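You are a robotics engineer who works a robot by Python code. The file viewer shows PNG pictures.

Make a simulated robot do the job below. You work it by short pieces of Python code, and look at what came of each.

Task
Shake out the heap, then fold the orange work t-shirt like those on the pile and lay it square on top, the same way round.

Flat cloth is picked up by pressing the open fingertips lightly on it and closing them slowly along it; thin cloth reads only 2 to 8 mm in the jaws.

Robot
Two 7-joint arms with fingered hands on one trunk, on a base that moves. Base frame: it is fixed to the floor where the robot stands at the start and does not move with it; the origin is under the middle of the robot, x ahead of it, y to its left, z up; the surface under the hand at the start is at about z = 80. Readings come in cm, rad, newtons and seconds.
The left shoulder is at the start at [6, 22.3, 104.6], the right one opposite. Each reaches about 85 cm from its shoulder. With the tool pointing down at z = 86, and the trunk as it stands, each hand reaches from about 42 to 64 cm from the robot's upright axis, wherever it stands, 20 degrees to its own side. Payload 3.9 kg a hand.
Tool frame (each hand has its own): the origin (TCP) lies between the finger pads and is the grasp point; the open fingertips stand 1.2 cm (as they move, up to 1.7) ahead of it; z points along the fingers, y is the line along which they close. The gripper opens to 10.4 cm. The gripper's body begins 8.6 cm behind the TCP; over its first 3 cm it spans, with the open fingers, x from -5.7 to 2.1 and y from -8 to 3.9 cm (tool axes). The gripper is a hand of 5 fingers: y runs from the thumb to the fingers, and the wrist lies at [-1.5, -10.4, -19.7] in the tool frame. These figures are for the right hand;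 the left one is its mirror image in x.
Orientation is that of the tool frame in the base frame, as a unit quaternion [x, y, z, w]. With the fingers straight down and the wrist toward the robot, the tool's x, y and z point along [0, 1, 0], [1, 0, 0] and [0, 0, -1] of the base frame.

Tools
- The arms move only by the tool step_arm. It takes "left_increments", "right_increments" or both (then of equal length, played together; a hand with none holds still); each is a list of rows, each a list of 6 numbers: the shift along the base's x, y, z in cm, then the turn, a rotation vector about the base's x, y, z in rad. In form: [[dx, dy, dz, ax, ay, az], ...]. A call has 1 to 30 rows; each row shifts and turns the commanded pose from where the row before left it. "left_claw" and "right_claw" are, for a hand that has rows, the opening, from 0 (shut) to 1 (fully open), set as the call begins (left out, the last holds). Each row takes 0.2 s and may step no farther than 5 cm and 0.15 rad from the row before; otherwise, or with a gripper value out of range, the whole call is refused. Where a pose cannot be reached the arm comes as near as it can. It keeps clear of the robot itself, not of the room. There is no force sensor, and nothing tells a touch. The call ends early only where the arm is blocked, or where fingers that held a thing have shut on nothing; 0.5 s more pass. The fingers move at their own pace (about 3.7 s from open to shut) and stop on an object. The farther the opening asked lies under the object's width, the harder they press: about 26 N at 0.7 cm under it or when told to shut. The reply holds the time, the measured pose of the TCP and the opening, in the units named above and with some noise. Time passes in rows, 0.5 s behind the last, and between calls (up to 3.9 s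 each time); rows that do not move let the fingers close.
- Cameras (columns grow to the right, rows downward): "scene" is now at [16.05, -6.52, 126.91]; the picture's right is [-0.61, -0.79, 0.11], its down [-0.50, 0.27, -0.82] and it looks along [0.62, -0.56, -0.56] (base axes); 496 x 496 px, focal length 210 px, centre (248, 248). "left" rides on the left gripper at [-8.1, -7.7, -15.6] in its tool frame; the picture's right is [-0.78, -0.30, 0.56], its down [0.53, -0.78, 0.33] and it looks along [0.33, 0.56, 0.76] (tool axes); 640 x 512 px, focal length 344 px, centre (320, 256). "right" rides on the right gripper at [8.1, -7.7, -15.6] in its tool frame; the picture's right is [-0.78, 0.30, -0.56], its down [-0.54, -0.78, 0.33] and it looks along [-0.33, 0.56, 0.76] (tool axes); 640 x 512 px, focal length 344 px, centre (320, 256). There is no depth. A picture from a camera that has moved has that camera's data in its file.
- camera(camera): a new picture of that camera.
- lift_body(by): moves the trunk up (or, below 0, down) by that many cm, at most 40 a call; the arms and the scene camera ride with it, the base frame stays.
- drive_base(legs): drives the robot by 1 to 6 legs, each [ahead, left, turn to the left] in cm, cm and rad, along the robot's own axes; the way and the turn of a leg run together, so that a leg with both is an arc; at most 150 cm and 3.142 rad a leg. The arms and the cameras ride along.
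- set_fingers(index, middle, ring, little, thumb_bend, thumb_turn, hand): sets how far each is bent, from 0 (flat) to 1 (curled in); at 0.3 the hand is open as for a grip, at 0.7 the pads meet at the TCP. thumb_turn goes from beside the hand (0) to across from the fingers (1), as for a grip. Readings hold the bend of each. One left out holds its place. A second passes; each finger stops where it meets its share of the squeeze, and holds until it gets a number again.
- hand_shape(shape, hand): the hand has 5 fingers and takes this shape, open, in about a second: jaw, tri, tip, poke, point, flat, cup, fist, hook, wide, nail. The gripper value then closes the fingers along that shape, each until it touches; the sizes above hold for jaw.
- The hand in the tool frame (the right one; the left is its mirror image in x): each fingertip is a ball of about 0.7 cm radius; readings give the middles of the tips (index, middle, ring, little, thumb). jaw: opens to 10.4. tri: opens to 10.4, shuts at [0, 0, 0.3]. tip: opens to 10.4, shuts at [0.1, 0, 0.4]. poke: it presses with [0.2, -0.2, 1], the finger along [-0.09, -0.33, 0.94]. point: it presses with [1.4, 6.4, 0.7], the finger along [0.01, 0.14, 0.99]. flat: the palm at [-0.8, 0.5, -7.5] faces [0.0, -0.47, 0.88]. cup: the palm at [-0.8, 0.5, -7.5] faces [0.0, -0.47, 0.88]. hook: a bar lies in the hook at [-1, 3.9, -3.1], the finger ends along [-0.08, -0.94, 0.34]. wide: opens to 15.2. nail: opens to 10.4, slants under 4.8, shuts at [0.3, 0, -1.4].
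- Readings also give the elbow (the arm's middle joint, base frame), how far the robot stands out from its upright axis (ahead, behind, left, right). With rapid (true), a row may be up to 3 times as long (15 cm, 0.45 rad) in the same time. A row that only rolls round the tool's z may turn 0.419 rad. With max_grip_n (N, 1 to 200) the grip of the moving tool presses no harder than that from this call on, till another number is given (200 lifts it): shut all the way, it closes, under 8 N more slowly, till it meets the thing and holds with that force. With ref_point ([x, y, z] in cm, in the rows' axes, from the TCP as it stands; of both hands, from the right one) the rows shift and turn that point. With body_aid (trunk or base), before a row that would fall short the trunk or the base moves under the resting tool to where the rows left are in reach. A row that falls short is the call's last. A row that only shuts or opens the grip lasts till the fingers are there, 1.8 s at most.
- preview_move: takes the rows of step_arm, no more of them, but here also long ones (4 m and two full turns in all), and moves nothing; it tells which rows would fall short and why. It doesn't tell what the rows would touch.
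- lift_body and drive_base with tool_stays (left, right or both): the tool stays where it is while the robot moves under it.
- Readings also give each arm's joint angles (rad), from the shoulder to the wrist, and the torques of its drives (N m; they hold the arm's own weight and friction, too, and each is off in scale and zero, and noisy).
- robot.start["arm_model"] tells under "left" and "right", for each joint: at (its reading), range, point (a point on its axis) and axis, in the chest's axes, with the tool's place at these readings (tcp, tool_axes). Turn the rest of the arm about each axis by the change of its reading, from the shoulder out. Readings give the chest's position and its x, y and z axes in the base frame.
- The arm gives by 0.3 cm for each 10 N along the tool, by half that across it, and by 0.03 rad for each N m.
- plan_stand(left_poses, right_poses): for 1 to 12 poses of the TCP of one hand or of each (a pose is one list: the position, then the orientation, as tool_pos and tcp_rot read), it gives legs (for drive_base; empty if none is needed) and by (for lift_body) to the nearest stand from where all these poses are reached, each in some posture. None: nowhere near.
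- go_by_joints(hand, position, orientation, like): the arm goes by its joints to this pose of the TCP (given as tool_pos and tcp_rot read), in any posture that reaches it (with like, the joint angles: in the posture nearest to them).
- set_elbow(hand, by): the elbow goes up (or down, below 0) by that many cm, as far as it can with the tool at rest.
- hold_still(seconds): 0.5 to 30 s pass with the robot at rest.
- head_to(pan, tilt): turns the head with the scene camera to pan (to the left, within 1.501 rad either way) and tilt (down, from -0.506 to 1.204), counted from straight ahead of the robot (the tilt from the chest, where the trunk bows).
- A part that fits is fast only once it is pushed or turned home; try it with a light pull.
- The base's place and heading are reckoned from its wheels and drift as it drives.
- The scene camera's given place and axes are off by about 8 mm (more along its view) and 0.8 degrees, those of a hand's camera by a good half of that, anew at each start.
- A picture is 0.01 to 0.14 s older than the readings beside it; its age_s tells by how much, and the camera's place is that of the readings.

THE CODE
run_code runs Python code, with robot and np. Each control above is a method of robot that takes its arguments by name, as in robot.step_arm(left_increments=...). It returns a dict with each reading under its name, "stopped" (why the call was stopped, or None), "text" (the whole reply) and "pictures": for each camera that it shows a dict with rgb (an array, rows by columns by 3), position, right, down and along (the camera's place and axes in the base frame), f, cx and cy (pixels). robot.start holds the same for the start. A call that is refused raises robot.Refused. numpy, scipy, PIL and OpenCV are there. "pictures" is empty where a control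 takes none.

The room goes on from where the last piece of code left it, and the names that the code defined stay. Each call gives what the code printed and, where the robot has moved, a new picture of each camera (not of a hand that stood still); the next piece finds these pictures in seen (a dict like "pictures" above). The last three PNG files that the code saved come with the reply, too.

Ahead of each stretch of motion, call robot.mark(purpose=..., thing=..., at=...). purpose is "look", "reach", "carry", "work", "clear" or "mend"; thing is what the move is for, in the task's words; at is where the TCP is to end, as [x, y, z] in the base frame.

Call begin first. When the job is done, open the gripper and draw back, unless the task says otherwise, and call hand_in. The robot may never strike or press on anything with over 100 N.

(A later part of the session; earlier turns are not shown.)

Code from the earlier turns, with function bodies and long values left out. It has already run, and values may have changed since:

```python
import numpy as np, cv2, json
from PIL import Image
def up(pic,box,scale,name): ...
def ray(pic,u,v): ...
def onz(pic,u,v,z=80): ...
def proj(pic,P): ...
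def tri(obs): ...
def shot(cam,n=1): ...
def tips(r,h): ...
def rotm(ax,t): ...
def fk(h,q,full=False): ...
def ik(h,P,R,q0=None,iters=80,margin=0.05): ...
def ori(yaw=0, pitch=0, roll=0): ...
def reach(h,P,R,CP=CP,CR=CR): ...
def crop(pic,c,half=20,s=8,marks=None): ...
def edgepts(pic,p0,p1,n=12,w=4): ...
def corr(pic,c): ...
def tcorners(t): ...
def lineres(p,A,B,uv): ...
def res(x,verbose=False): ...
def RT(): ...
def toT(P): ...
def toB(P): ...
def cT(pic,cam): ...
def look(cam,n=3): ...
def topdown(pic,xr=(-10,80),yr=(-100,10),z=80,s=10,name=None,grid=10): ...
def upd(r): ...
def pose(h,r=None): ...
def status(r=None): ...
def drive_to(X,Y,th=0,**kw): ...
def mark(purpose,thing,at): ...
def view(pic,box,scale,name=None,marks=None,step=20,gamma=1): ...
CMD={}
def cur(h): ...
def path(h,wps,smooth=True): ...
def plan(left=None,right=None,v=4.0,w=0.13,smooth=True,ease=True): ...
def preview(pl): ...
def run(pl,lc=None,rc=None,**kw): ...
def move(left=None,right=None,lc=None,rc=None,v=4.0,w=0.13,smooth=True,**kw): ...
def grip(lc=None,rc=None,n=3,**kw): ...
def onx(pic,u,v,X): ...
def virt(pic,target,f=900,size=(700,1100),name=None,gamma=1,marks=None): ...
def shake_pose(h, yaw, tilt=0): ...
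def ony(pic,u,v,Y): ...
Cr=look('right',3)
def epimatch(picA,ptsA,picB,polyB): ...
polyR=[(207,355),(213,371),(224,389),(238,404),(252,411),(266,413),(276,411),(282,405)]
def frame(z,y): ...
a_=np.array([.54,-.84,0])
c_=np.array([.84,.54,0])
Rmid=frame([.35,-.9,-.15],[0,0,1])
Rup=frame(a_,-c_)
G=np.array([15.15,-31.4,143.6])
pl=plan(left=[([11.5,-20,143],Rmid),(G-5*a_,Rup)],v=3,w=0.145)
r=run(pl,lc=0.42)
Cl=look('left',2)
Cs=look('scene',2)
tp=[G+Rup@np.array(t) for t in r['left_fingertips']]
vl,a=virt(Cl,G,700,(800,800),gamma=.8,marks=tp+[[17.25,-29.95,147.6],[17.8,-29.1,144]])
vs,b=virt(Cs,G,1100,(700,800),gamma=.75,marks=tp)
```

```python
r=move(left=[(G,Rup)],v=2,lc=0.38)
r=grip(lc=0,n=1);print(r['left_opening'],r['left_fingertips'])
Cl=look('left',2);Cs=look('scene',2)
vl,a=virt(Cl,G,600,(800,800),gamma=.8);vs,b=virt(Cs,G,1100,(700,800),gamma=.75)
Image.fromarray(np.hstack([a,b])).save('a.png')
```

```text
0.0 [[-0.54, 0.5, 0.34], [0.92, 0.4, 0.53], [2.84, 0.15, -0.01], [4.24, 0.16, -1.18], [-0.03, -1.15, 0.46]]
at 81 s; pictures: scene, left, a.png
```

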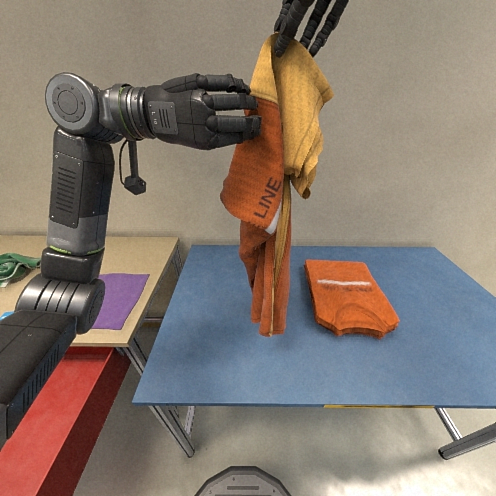

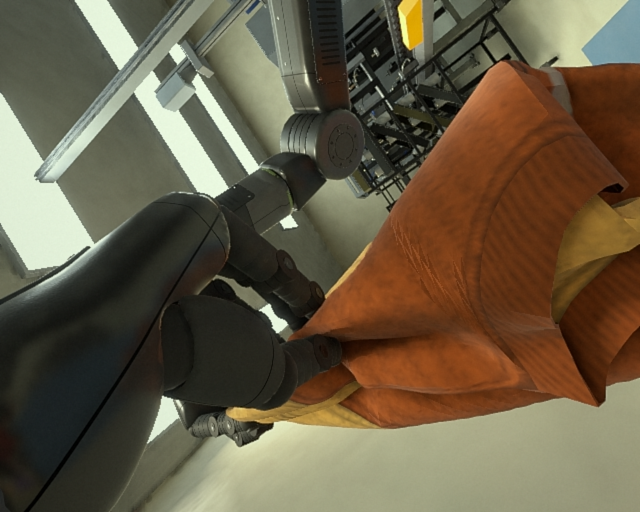

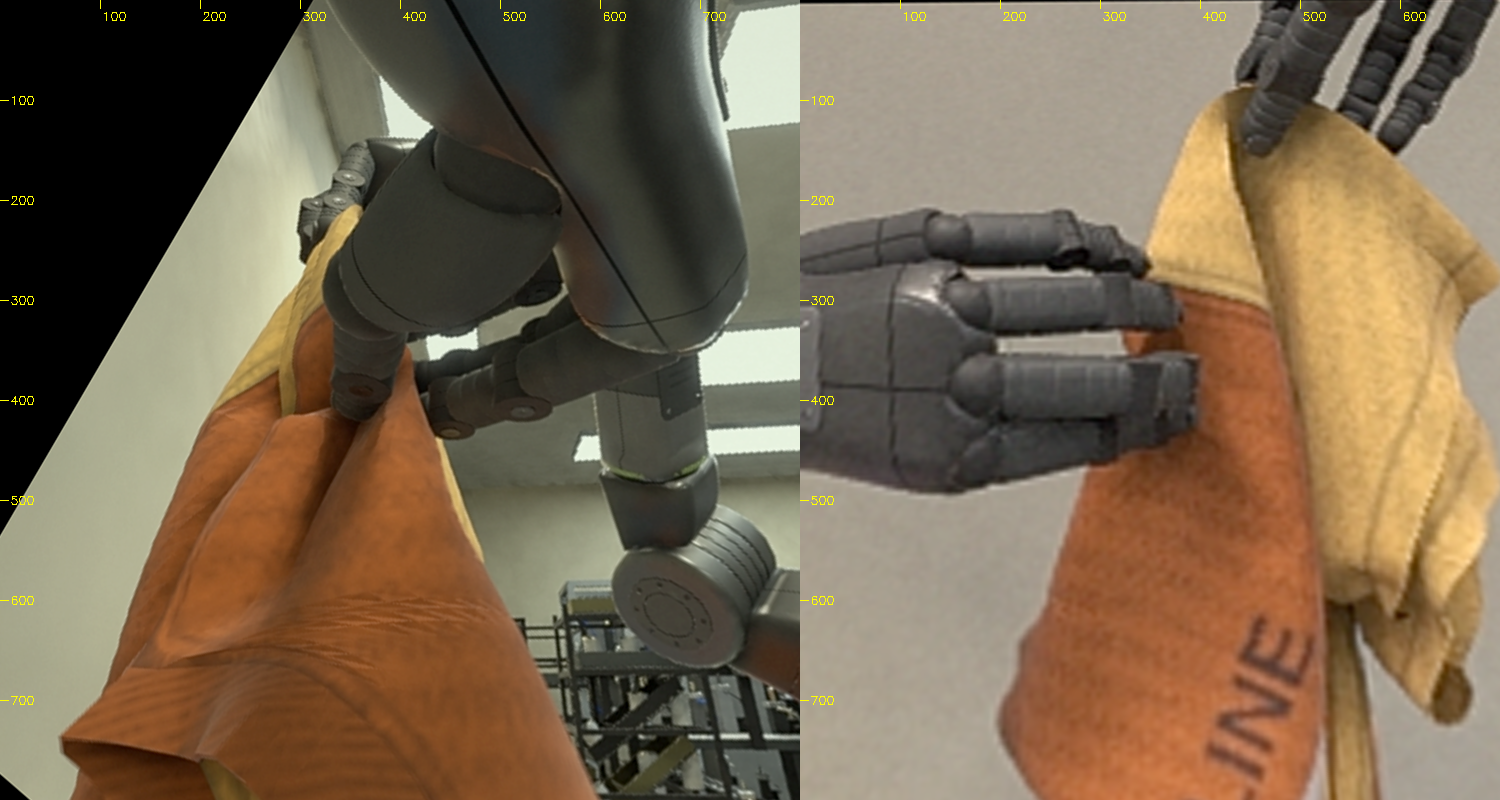

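```python
Rl2=frame([.54,-.84,-.2],-c_*.75+np.array([0,0,.66]))
pl=plan(left=[([15,-29.5,148],Rl2)],right=[([18,-38.5,146],ori(0,0.2,0.8))],v=2.5,w=0.13)
r=preview(pl)
if 'every row' in r['text']:
    mark('work','t-shirt (pass it to the left hand)',[15,-29.5,148])
    r=run(pl);status()
```

```text
preview: every row is in reach
left fingertips at the last pose, as now bent (base frame): [[53.1, -25.3, 147.9], [54.1, -25.4, 148.9], [55.5, -24.8, 150.2], [56.2, -23.7, 151.6], [54.7, -24.8, 147.2]]
right fingertips at the last pose, as now bent (base frame): [[54.3, -33.3, 146.5], [53.9, -34.2, 145.3], [53.1, -35.9, 144.2], [52.5, -37.7, 143.9], [53.0, -33.3, 145.8]]
left [ 14.94 -29.55 148.06] yaw,pitch,roll [-2.41  0.69  1.31] open 0.0 q [1.274, 0.321, -0.311, 1.693, 1.855, -0.998, -1.15] elbow [  1.   2. 119.]
right [ 18.05 -38.28 146.08] yaw,pitch,roll [0.  0.2 0.8] open 0.0 q [1.798, 0.674, -0.841, 1.676, 1.438, -1.353, 1.258] elbow [ -3. -72. 134.]
t 84.7 base [-29.8 -30.4] 0.0 trunk [-38.1, 1.1] out [52.0, 31.0, 39.0, 50.0] stopped None
at 85 s; pictures: scene, right, left
```

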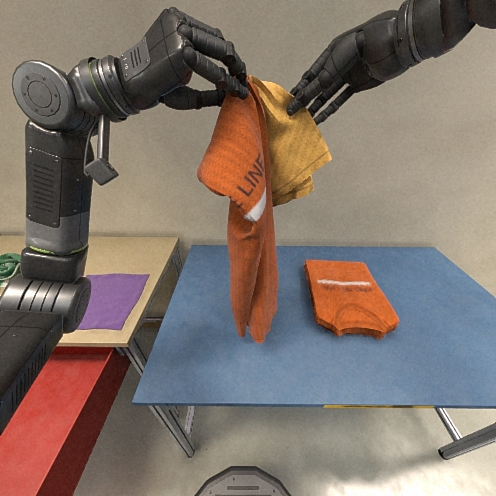

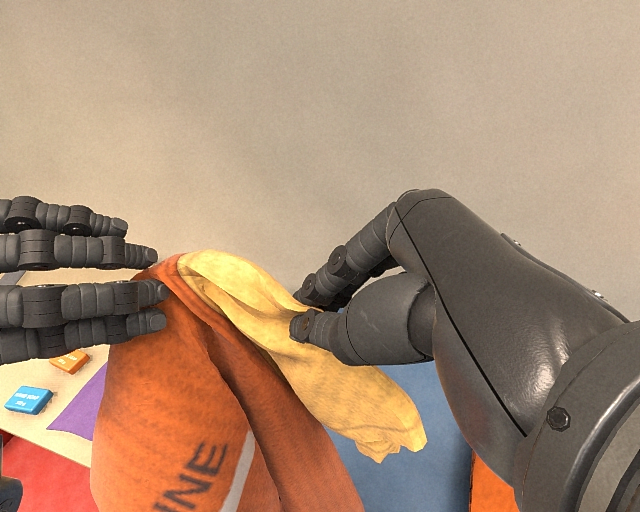

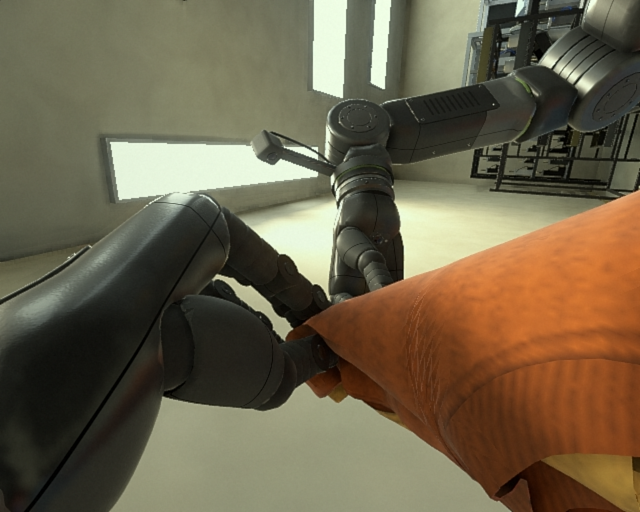

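```python
mark('clear','sleeves of the t-shirt',[19,-46,147])
r=grip(rc=0.55,n=1)
pl=plan(left=[([17,-26,154],ori(-0.9,1.1,0.2)),([18,-23,159],ori(-0.1,0.75))],right=[([19,-46,145],ori(0,0.1,1.0)),([18,-48,130],shake_pose('right',1.5,0.2))],v=3.5,w=0.13)
r=preview(pl)
if 'every row' in r['text']:
    mark('reach','other shoulder of the t-shirt',[18,-48,130])
    r=run(pl);status()
```

```text
preview: every row is in reach
left fingertips at the last pose, as now bent (base frame): [[59.1, -20.7, 159.0], [60.0, -19.4, 159.1], [60.2, -17.4, 159.0], [60.3, -15.7, 160.0], [58.4, -19.4, 157.9]]
right fingertips at the last pose, as now bent (base frame): [[53.4, -43.9, 130.7], [53.3, -44.2, 129.0], [53.0, -44.8, 127.5], [52.5, -46.3, 126.2], [46.7, -40.9, 130.1]]
left [ 17.96 -23.11 158.98] yaw,pitch,roll [-0.1   0.75 -0.  ] open 0.0 q [2.035, 0.262, -0.731, 1.51, 0.691, -1.761, 0.709] elbow [ -1.  -1. 142.]
right [ 17.99 -47.84 130.11] yaw,pitch,roll [-0.07  0.01  1.37] open 5.74 q [0.92, 1.148, -0.564, 1.976, 1.759, -0.635, 1.189] elbow [-16. -82. 119.]
t 90.5 base [-29.8 -30.4] 0.0 trunk [-38.1, 1.1] out [54.0, 31.0, 37.0, 60.0] stopped None
at 91 s; pictures: scene, right, left
```

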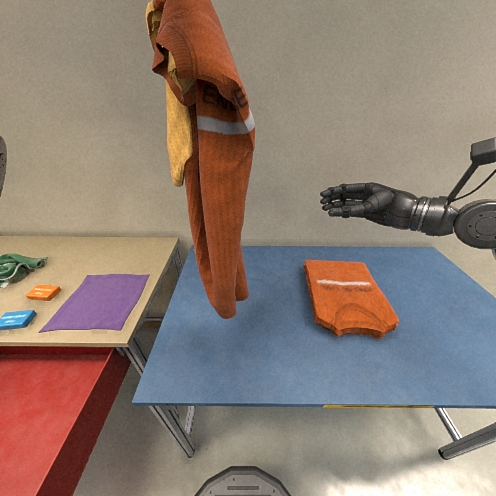

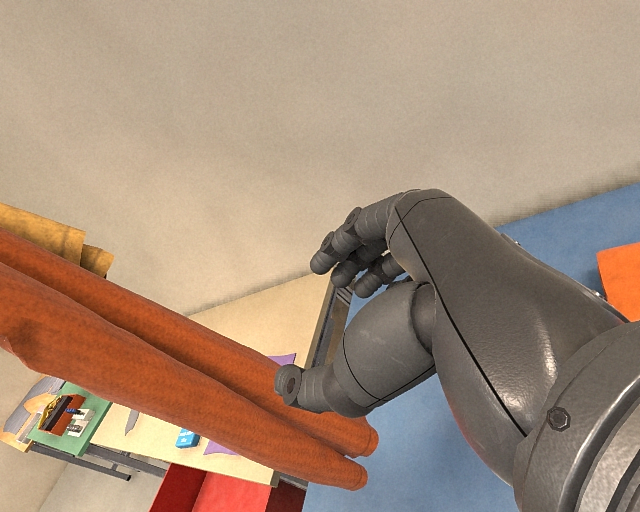

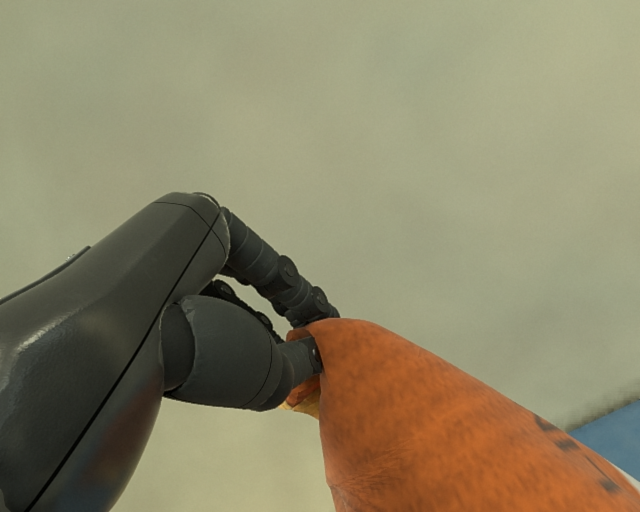

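```python
Cs=look('scene',4);Cr=look('right',2);Cl=look('left',2)
a=view(Cs,(130,0,270,200),5,gamma=.7);vr,b=virt(Cr,[18,-23,122],900,(700,1000),gamma=.8)
Image.fromarray(np.hstack([a,b])).save('a.png')
view(Cl,(250,290,450,512),4,'b.png',gamma=.7)
```

```text
at 92 s; pictures: a.png, b.png
```

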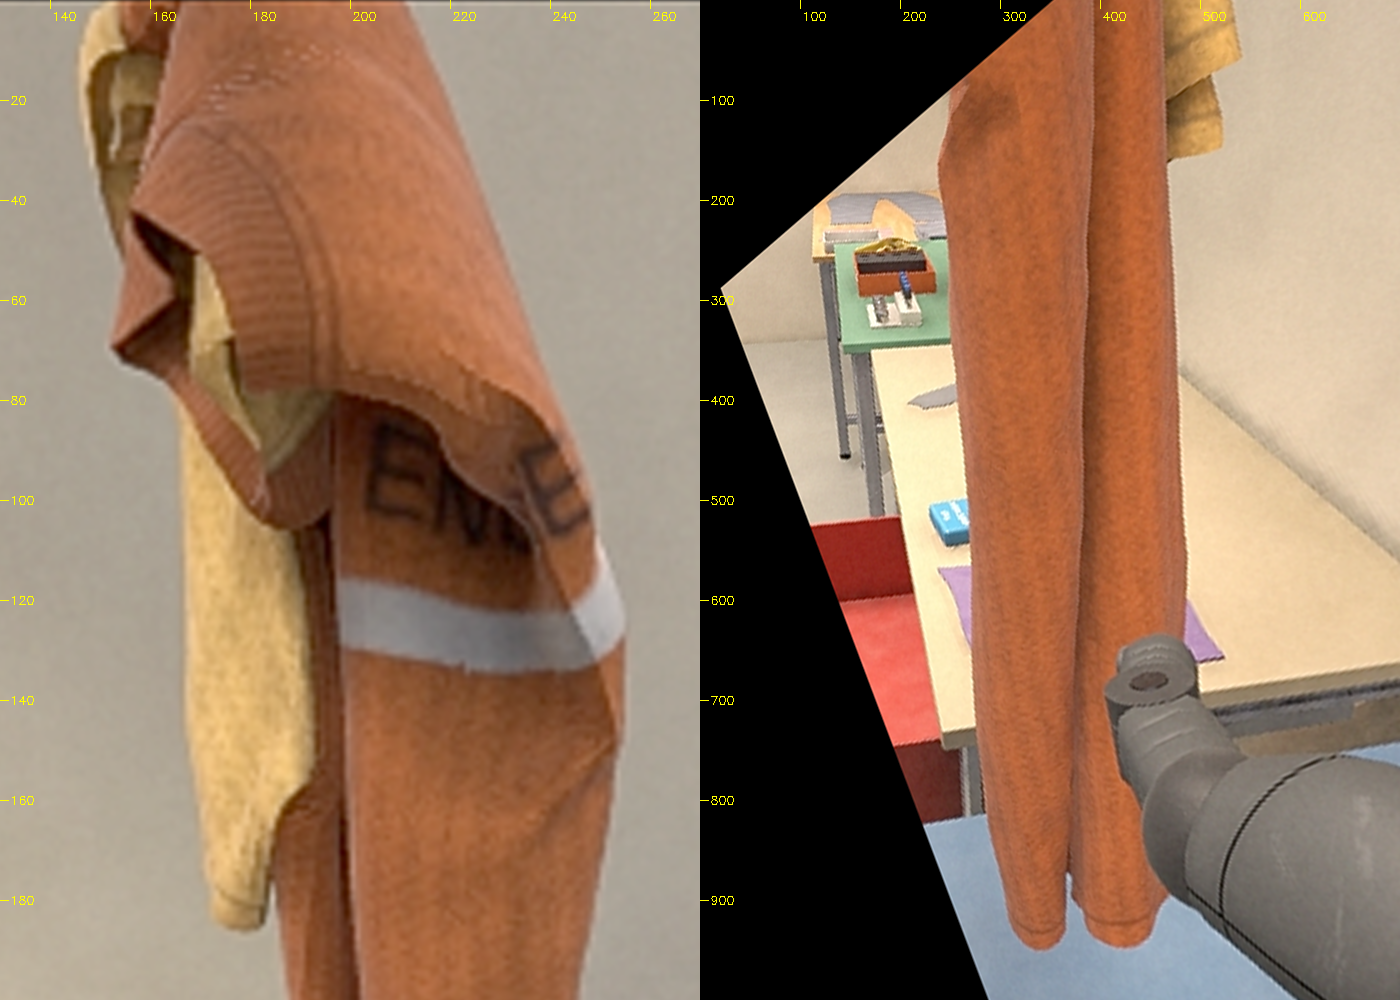

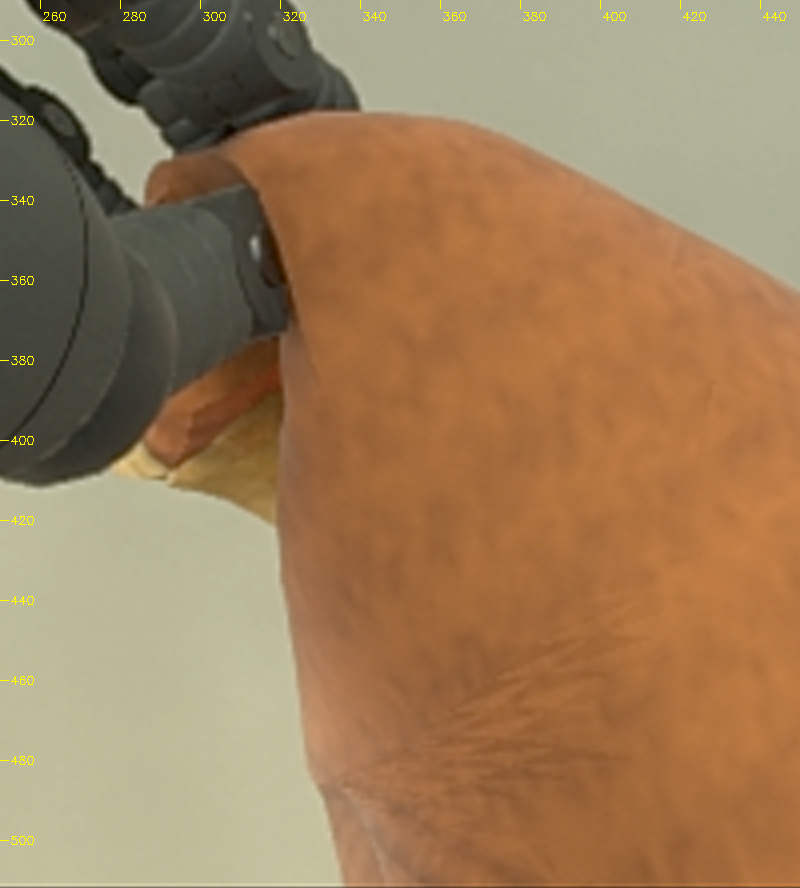

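```python
def rapid(left=None,right=None):
    a={}
    for h,rows in (('left',left),('right',right)):
        if rows is not None:
            rows=np.array(rows,float)
            if rows.shape[1]==3: rows=np.hstack([rows,np.zeros_like(rows)])
            a[h+'_increments']=np.hstack([rows[:,:3]@RT().T,rows[:,3:]@RT().T]).round(4).tolist()
    r=upd(robot.step_arm(rapid=True,**a));CMD.clear();return r
mark('work','heap (shake it out)',[21,-23,159])
rows=[[3,0,7]]+[[0,0,-12],[0,0,-12],[0,0,12],[0,0,12]]*3+[[0,0,-7],[0,0,0]]
print(robot.preview_move(left_increments=[list(np.array(x,float)@RT().T)+[0,0,0] for x in rows])['text'])
r=rapid(left=rows);status()
```

```text
every row is in reach
left fingertips at the last pose, as now bent (base frame): [[61.8, -21.7, 158.9], [62.8, -20.6, 159.0], [63.0, -18.5, 159.0], [63.1, -16.8, 160.0], [61.3, -20.1, 158.0]]
left [ 21.03 -23.02 159.01] yaw,pitch,roll [-0.11  0.75 -0.  ] open 0.0 q [2.056, 0.281, -0.812, 1.417, 0.726, -1.644, 0.703] elbow [ -1.  -0. 143.]
right [ 17.95 -47.88 130.14] yaw,pitch,roll [-0.07  0.01  1.37] open 5.74 q [0.925, 1.148, -0.562, 1.976, 1.761, -0.641, 1.192] elbow [-16. -82. 119.]
t 97.0 base [-29.8 -30.4] 0.0 trunk [-38.1, 1.1] out [54.0, 31.0, 38.0, 60.0] stopped None
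at 97 s; pictures: scene, left
```

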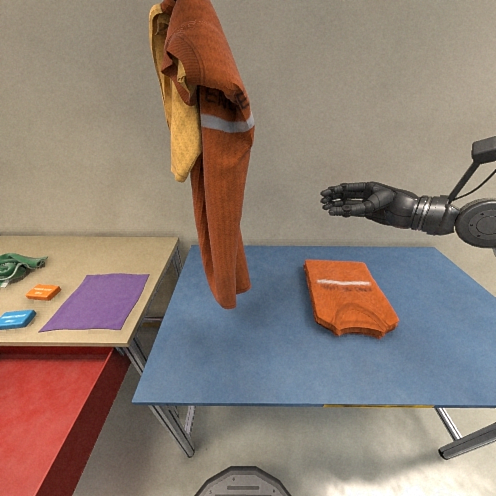

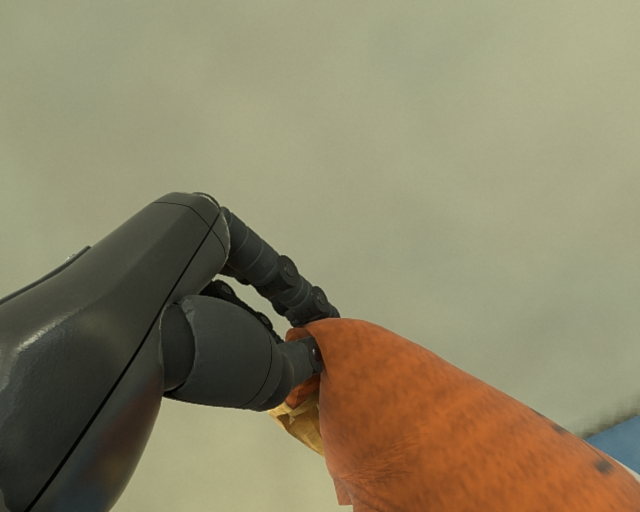

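```python
pl=plan(left=[([16,-22,152],ori(1.0,0.5))],v=3,w=0.12)
r=preview(pl)
if 'every row' in r['text']:
    mark('look','shoulders of the t-shirt',[16,-22,152])
    r=run(pl);status()
    Cs=look('scene',3);view(Cs,(140,10,290,250),5,'a.png',gamma=.7)
```

```text
preview: every row is in reach
left fingertips at the last pose, as now bent (base frame): [[58.1, -18.4, 151.8], [57.7, -16.9, 151.8], [55.7, -15.9, 152.0], [54.6, -14.8, 153.2], [56.4, -18.2, 151.2]]
left [ 15.85 -22.12 152.03] yaw,pitch,roll [ 1.   0.5 -0. ] open 0.0 q [2.656, -0.122, -2.054, 0.948, 1.539, -2.012, 1.473] elbow [-13. -14. 155.]
right [ 17.96 -47.87 130.12] yaw,pitch,roll [-0.07  0.01  1.37] open 5.74 q [0.925, 1.147, -0.565, 1.976, 1.756, -0.641, 1.194] elbow [-16. -82. 119.]
t 102.7 base [-29.8 -30.4] 0.0 trunk [-38.1, 1.1] out [54.0, 31.0, 28.0, 60.0] stopped None
at 103 s; pictures: scene, left, a.png
```

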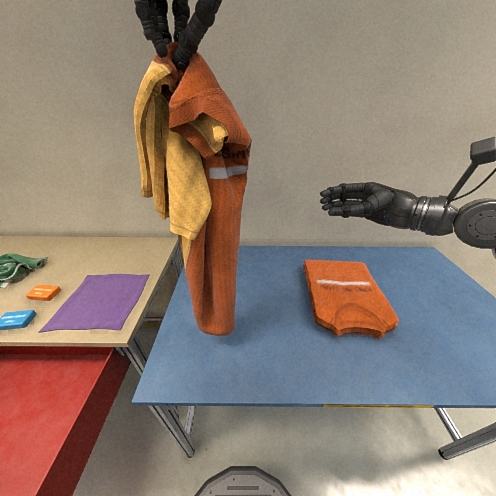

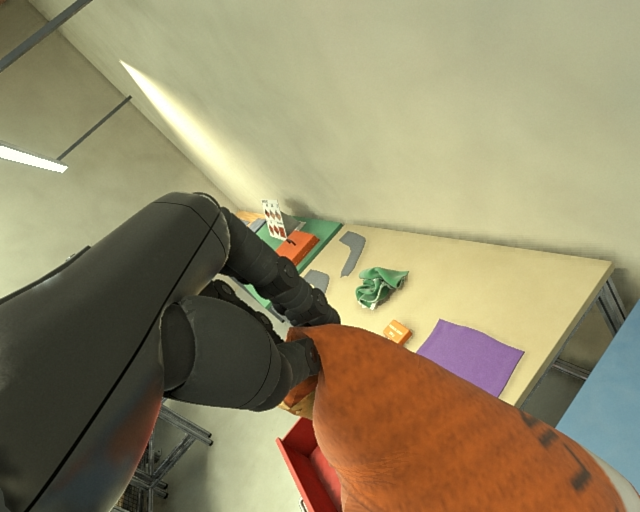

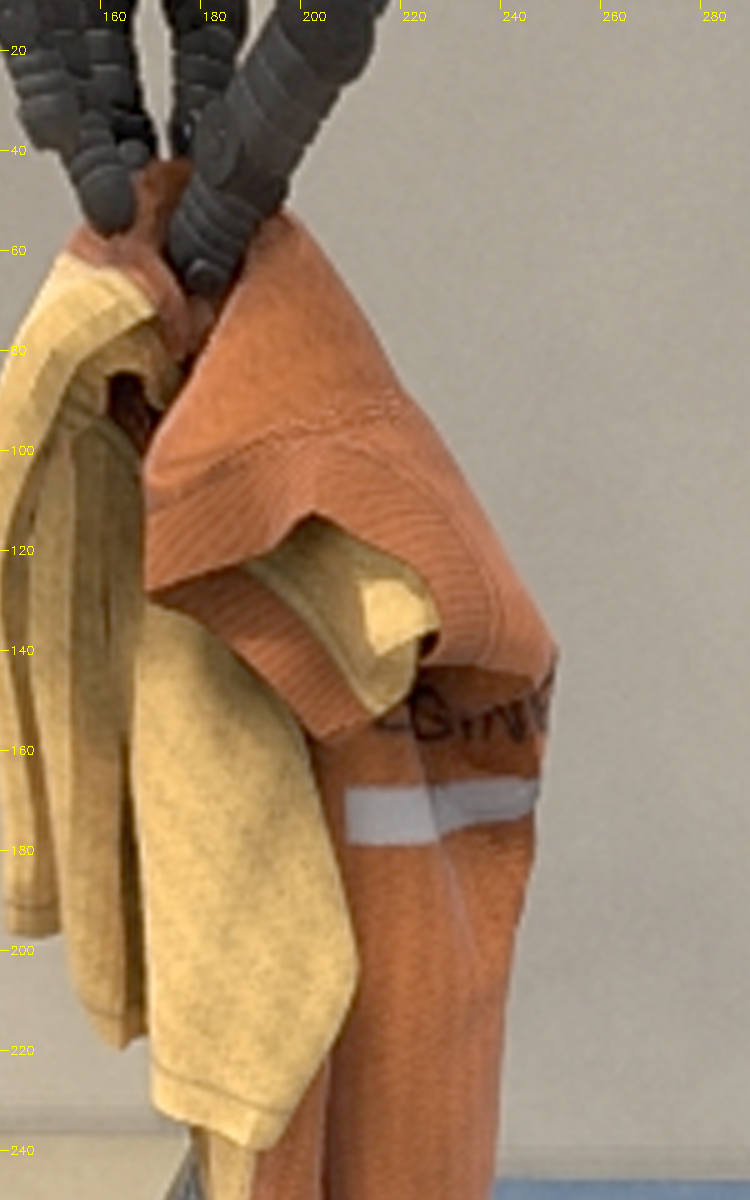

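```python
Cs=look('scene',3);Cr=look('right',2)
vr,a=virt(Cr,[12,-22,126],900,(700,1000),gamma=.8);vs,b=virt(Cs,[12,-22,132],800,(700,1000),gamma=.7)
Image.fromarray(np.hstack([a,b])).save('a.png');Image.fromarray(Cr['rgb']).save('b.png')
```

```text
at 104 s; pictures: a.png, b.png
```

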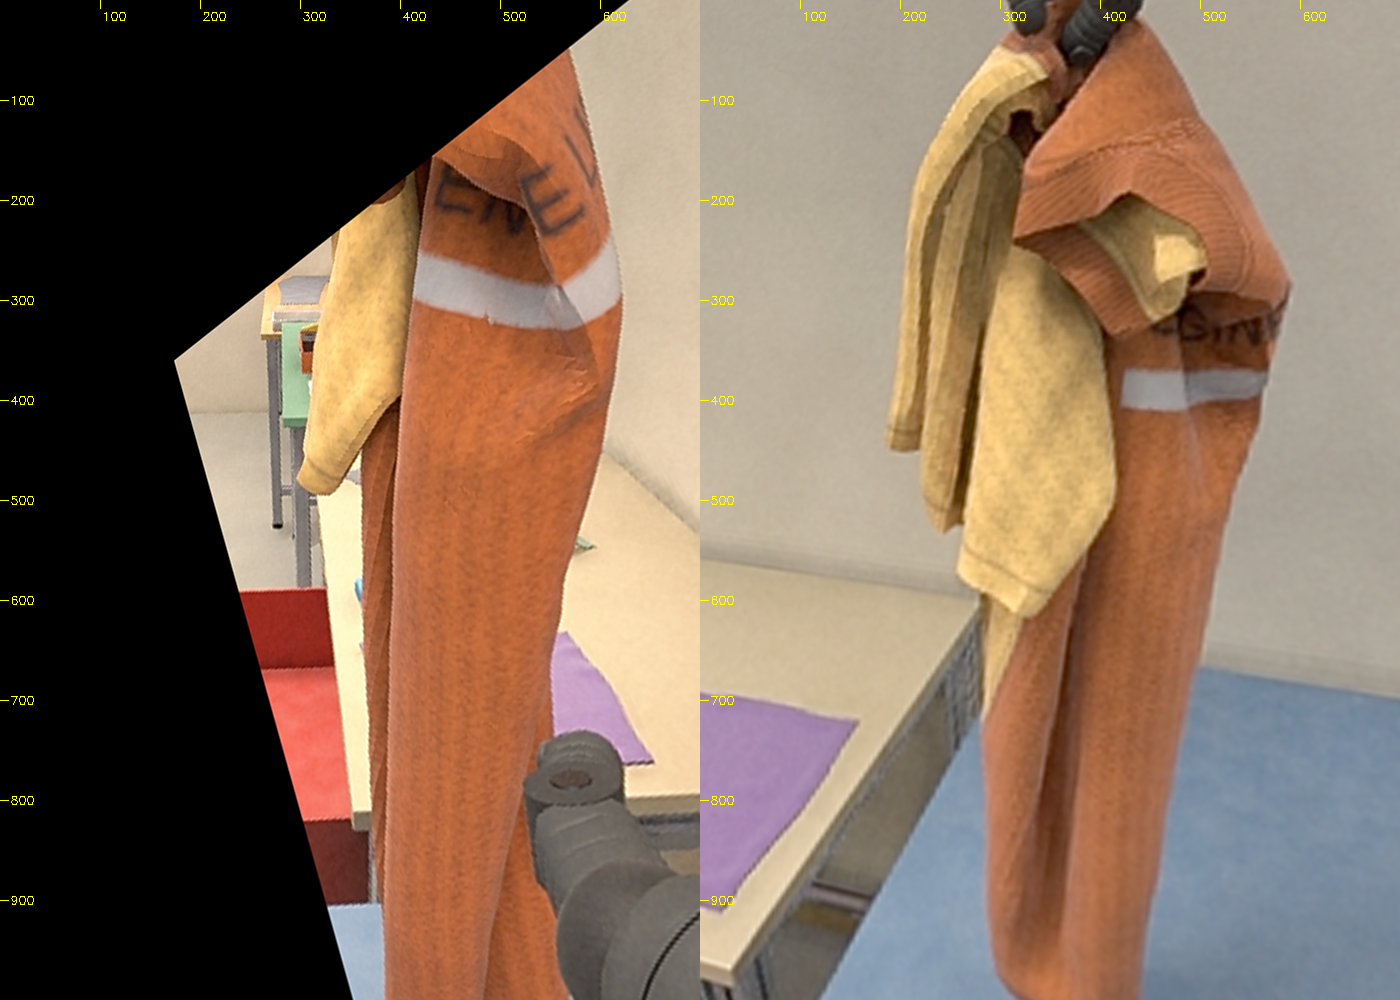

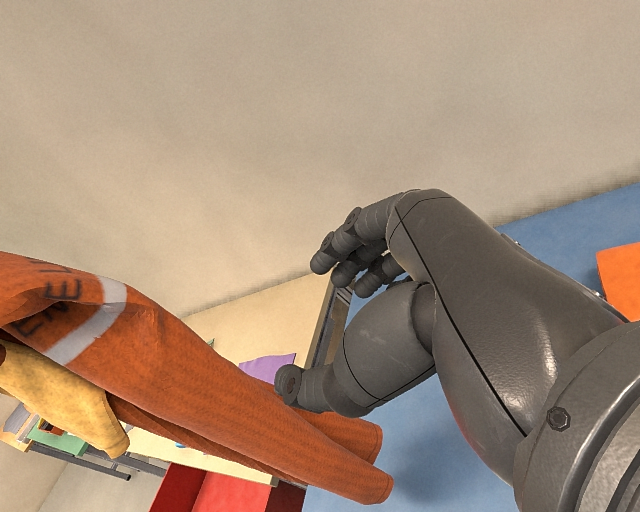

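```python
print('cuff corner',tri([(vr,322,494),(vs,333,617)]))
print('armpit',tri([(vr,396,403),(vs,414,503)]))
print('cuff left',tri([(vr,298,480),(vs,260,572)]))
print('stripe end',tri([(vr,415,290),(vs,424,408)]))
print('body',[ony(vr,*uv,-22) for uv in [(362,490),(392,490)]])
print('other cuffs',onx(vs,245,532,12),onx(vs,200,448,13))
```

```text
cuff corner (array([ 10.72, -21.48, 126.14]), array([0.01, 0.01]))
armpit (array([ 13.71, -24.79, 131.38]), array([0.04, 0.04]))
cuff left (array([ 10.21, -18.1 , 126.95]), array([1.32, 1.32]))
stripe end (array([ 14.36, -24.98, 136.05]), array([0.06, 0.06]))
body [array([ 12.6, -22. , 126.5]), array([ 14. , -22. , 126.4])]
other cuffs [ 12.  -16.5 129.5] [ 13.  -13.8 133.4]
at 104 s; pictures: none, as the robot has not moved
```

```python
Rg=shake_pose('right',1.45,0.0);G=np.array([10.6,-21.2,127.8])
pl=plan(right=[([10.5,-37,128.5],Rg),(G-5*Rg[:,2],Rg)],v=[4,3])
r=preview(pl)
if 'every row' in r['text']:
    mark('reach','cuff of the far sleeve',G)
    r=run(pl,rc=0.3);status()
    Cs=look('scene',2);Cr=look('right',2)
    tp=[G+Rg@np.array(t) for t in r['right_fingertips']]
    vr,a=virt(Cr,G,800,(800,800),gamma=.9,marks=tp+[[10.72,-21.48,126.14]]);vs,b=virt(Cs,G,1200,(700,800),gamma=.75,marks=tp+[[10.72,-21.48,126.14]])
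    Image.fromarray(np.hstack([a,b])).save('a.png')
```

```text
preview: every row is in reach
right fingertips at the last pose, as now bent (base frame): [[53.8, -21.0, 128.4], [53.8, -21.0, 126.7], [53.6, -21.4, 125.1], [53.2, -22.5, 123.5], [47.3, -17.6, 127.8]]
left [ 15.9  -22.07 152.04] yaw,pitch,roll [ 1.   0.5 -0. ] open 0.0 q [2.655, -0.131, -2.056, 0.934, 1.538, -2.012, 1.466] elbow [-13. -14. 155.]
right [  9.95 -26.05 127.84] yaw,pitch,roll [-0.12 -0.01  1.57] open 3.05 q [0.798, 0.506, -0.733, 2.381, 0.41, -0.948, 2.203] elbow [ -7. -67. 107.]
t 106.4 base [-29.8 -30.3] 0.0 trunk [-38.1, 1.1] out [48.0, 31.0, 28.0, 45.0] stopped None
at 107 s; pictures: scene, right, a.png
```

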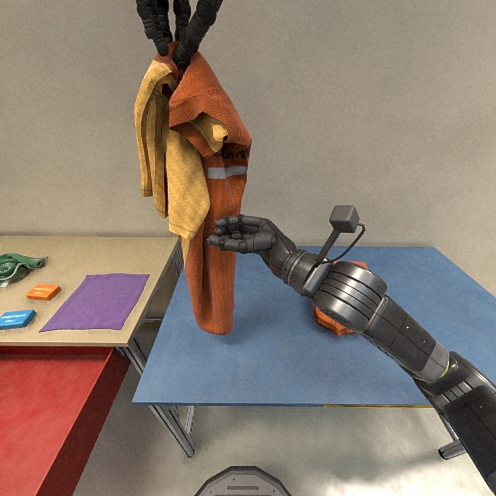

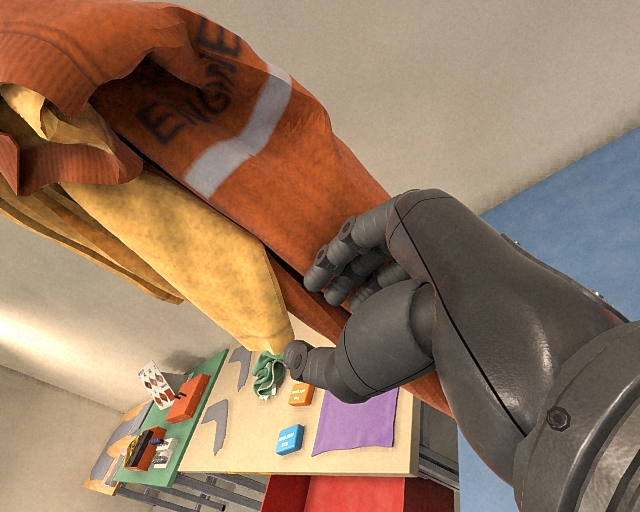

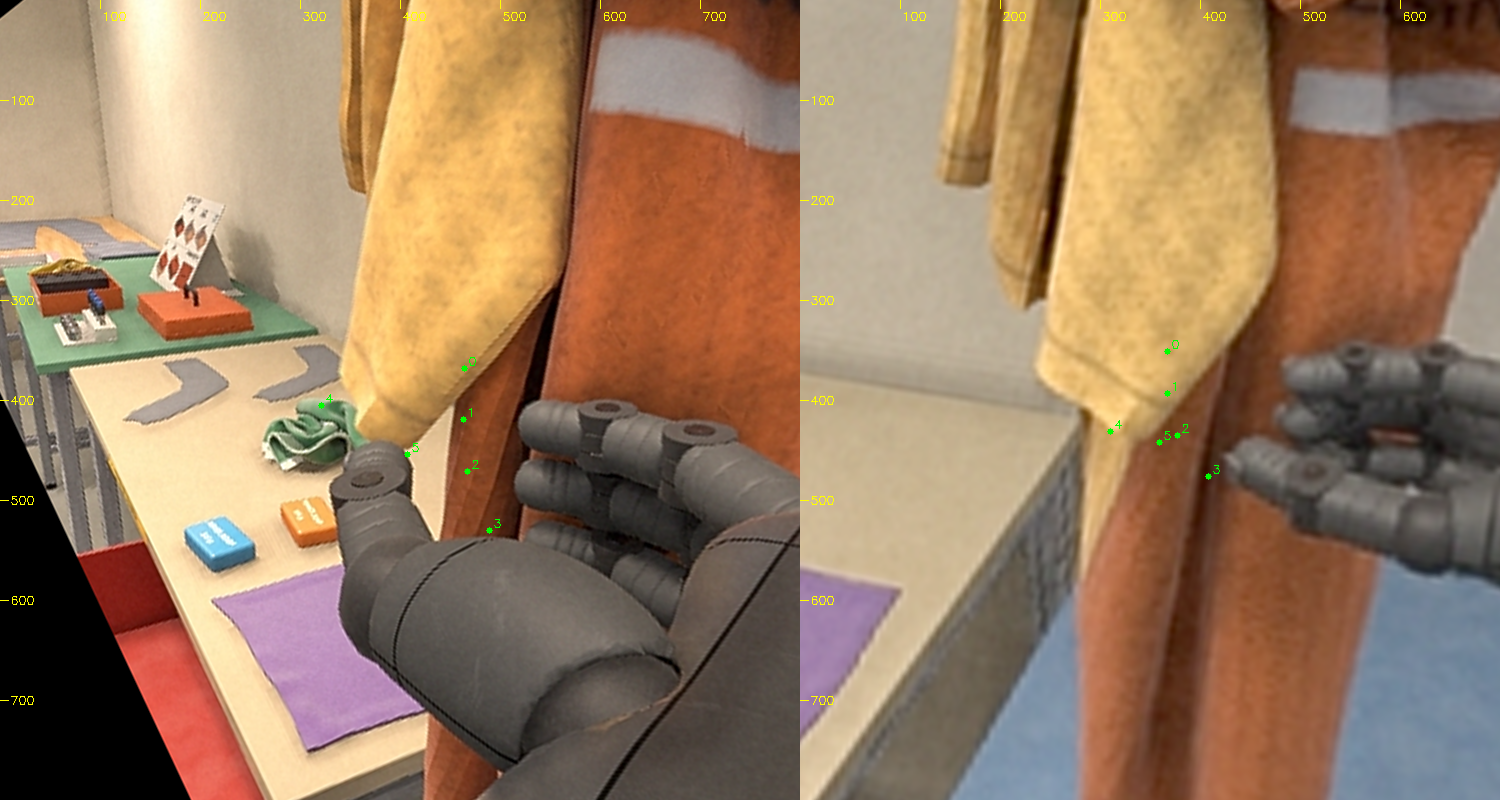

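```python
G=np.array([10.4,-20.0,128.2])
r=move(right=[(G,Rg)],v=2.2)
r=grip(rc=0,n=1);print(r['right_opening'],r['right_fingertips'])
mark('work','t-shirt (part the two halves)',[11,-36,137])
r=move(right=[([9.5,-26,130],Rg),([11,-36,137],shake_pose('right',1.45,0.2))],v=3);status()
Cs=look('scene',2);view(Cs,(130,10,330,250),4.5,'a.png',gamma=.7)
```

```text
0.0 [[0.66, 0.78, 0.55], [-1.29, 0.0, 0.49], [-2.82, -0.06, 0.0], [-4.24, 0.12, -1.22], [0.14, -0.17, 0.47]]
left [ 15.89 -22.12 152.05] yaw,pitch,roll [ 1.   0.5 -0. ] open 0.0 q [2.655, -0.127, -2.054, 0.939, 1.539, -2.012, 1.47] elbow [-13. -14. 155.]
right [ 11.02 -35.98 137.03] yaw,pitch,roll [-0.12 -0.01  1.37] open 0.0 q [1.161, 0.815, -0.531, 2.279, 1.129, -1.061, 1.979] elbow [ -7. -76. 119.]
t 113.4 base [-29.8 -30.3] 0.0 trunk [-38.1, 1.1] out [48.0, 31.0, 28.0, 53.0] stopped None
at 114 s; pictures: scene, right, a.png
```

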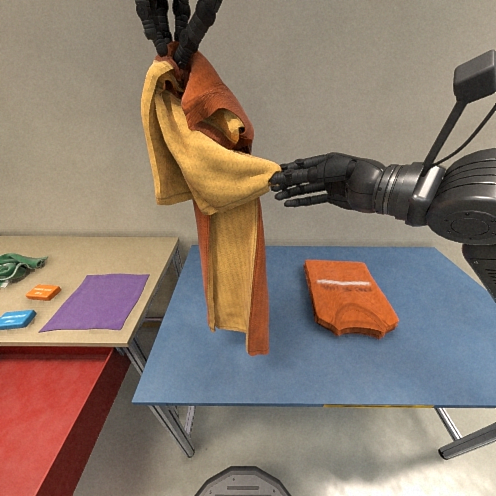

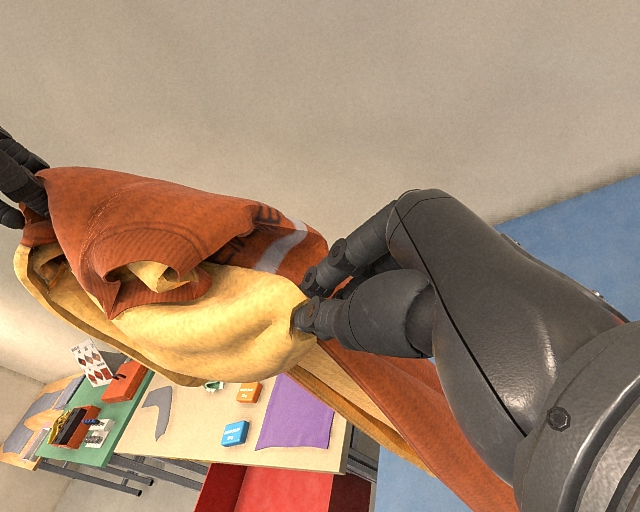

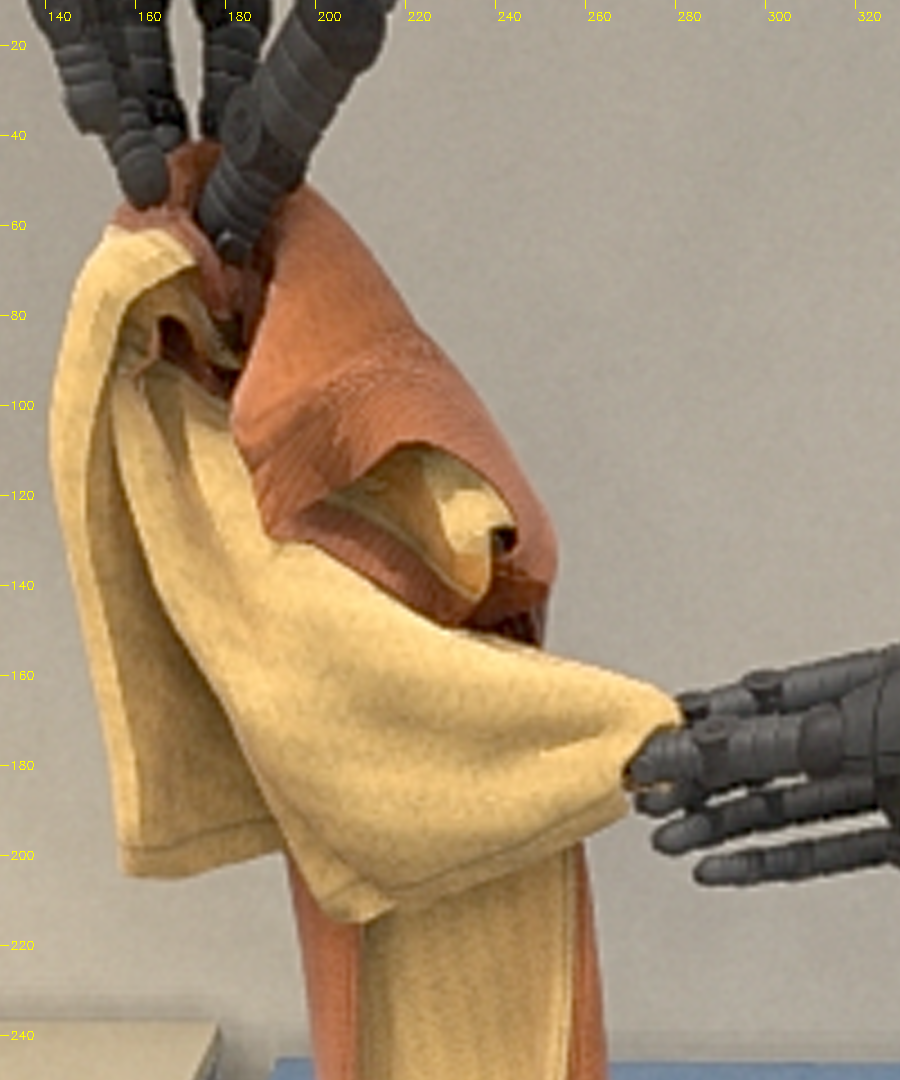

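```python
mark('work','t-shirt (part the two halves)',[9,-34,124])
r=move(right=[([10,-35,131],Rg),([9,-34,124],Rg)],v=[2.5,1.4]);status();print(r['right_joint torques'],r['left_joint torques'],r['left_fingertips'])
Cs=look('scene',2);view(Cs,(130,10,330,280),4,'a.png',gamma=.7)
```

```text
left [ 15.84 -22.17 151.95] yaw,pitch,roll [1.  0.5 0. ] open 0.0 q [2.655, -0.127, -2.054, 0.937, 1.541, -2.012, 1.471] elbow [-13. -14. 155.]
right [  8.89 -33.83 124.07] yaw,pitch,roll [-0.12  0.    1.57] open 0.0 q [0.513, 0.778, -0.524, 2.445, 0.592, -0.675, 2.063] elbow [-16. -75. 107.]
t 116.2 base [-29.8 -30.4] 0.0 trunk [-38.1, 1.1] out [48.0, 31.0, 28.0, 52.0] stopped None
[7.18, 4.64, 4.72, 4.0, -0.45, 0.32, -0.04] [12.76, 6.69, 0.37, -7.27, -2.15, 0.08, 0.03] [[-0.71, 0.09, 0.42], [0.69, 0.79, 0.69], [2.69, 0.0, 0.01], [4.24, 0.16, -1.18], [0.77, -1.02, 0.32]]
at 116 s; pictures: scene, right, a.png
```

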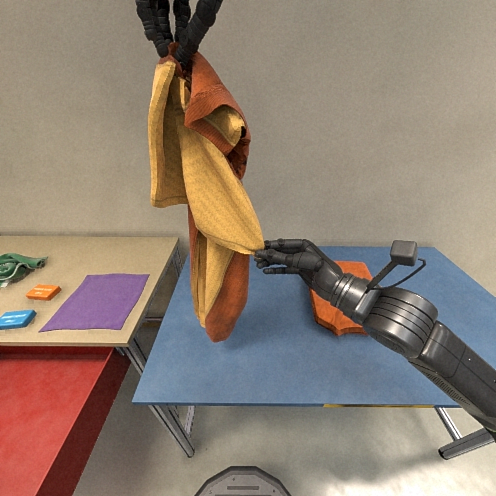

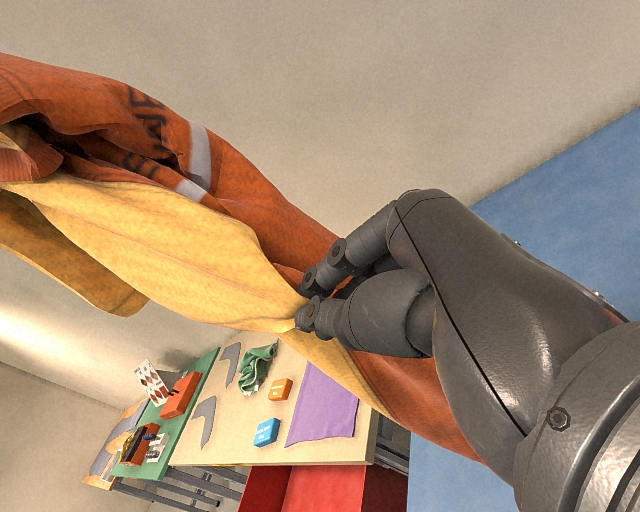

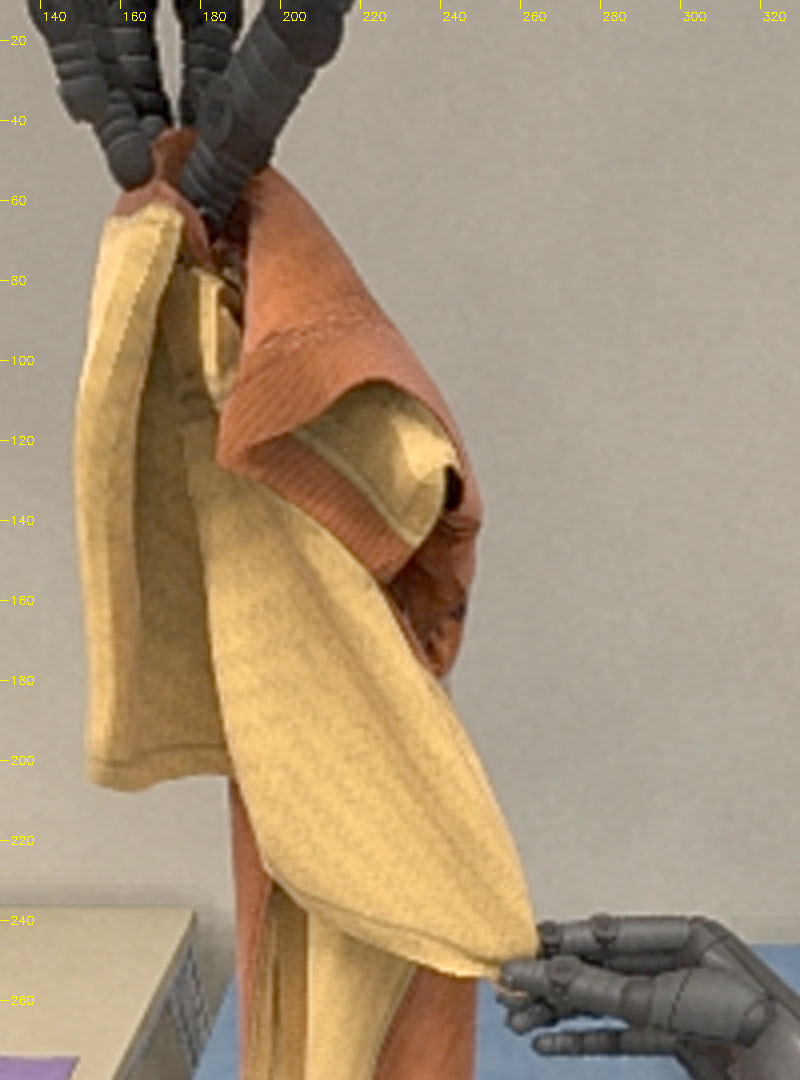

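```python
r=move(left=[([16.5,-21.5,157],ori(0.8,0.55))],v=1.3);status();print(r['right_joint torques'],r['left_joint torques'],r['left_fingertips'])
Cs=look('scene',2);view(Cs,(130,0,330,280),4,'a.png',gamma=.7)
```

```text
left [ 16.35 -21.56 157.03] yaw,pitch,roll [0.8  0.55 0.  ] open 0.0 q [2.616, -0.033, -1.794, 0.934, 1.258, -1.979, 1.265] elbow [-12. -11. 155.]
right [  8.94 -33.91 123.92] yaw,pitch,roll [-0.12 -0.    1.57] open 0.0 q [0.508, 0.784, -0.522, 2.443, 0.592, -0.67, 2.061] elbow [-16. -75. 107.]
t 119.6 base [-29.8 -30.4] 0.0 trunk [-38.1, 1.1] out [48.0, 31.0, 28.0, 52.0] stopped None
[9.56, 3.72, 5.7, 4.46, -0.4, 1.05, 0.11] [11.6, 3.46, 1.35, -5.73, -1.08, 0.26, 0.0] [[-0.57, -0.27, 0.18], [0.73, 0.88, 0.74], [2.69, 0.0, 0.01], [4.24, 0.16, -1.18], [0.95, -0.6, 0.12]]
at 120 s; pictures: scene, left, a.png
```

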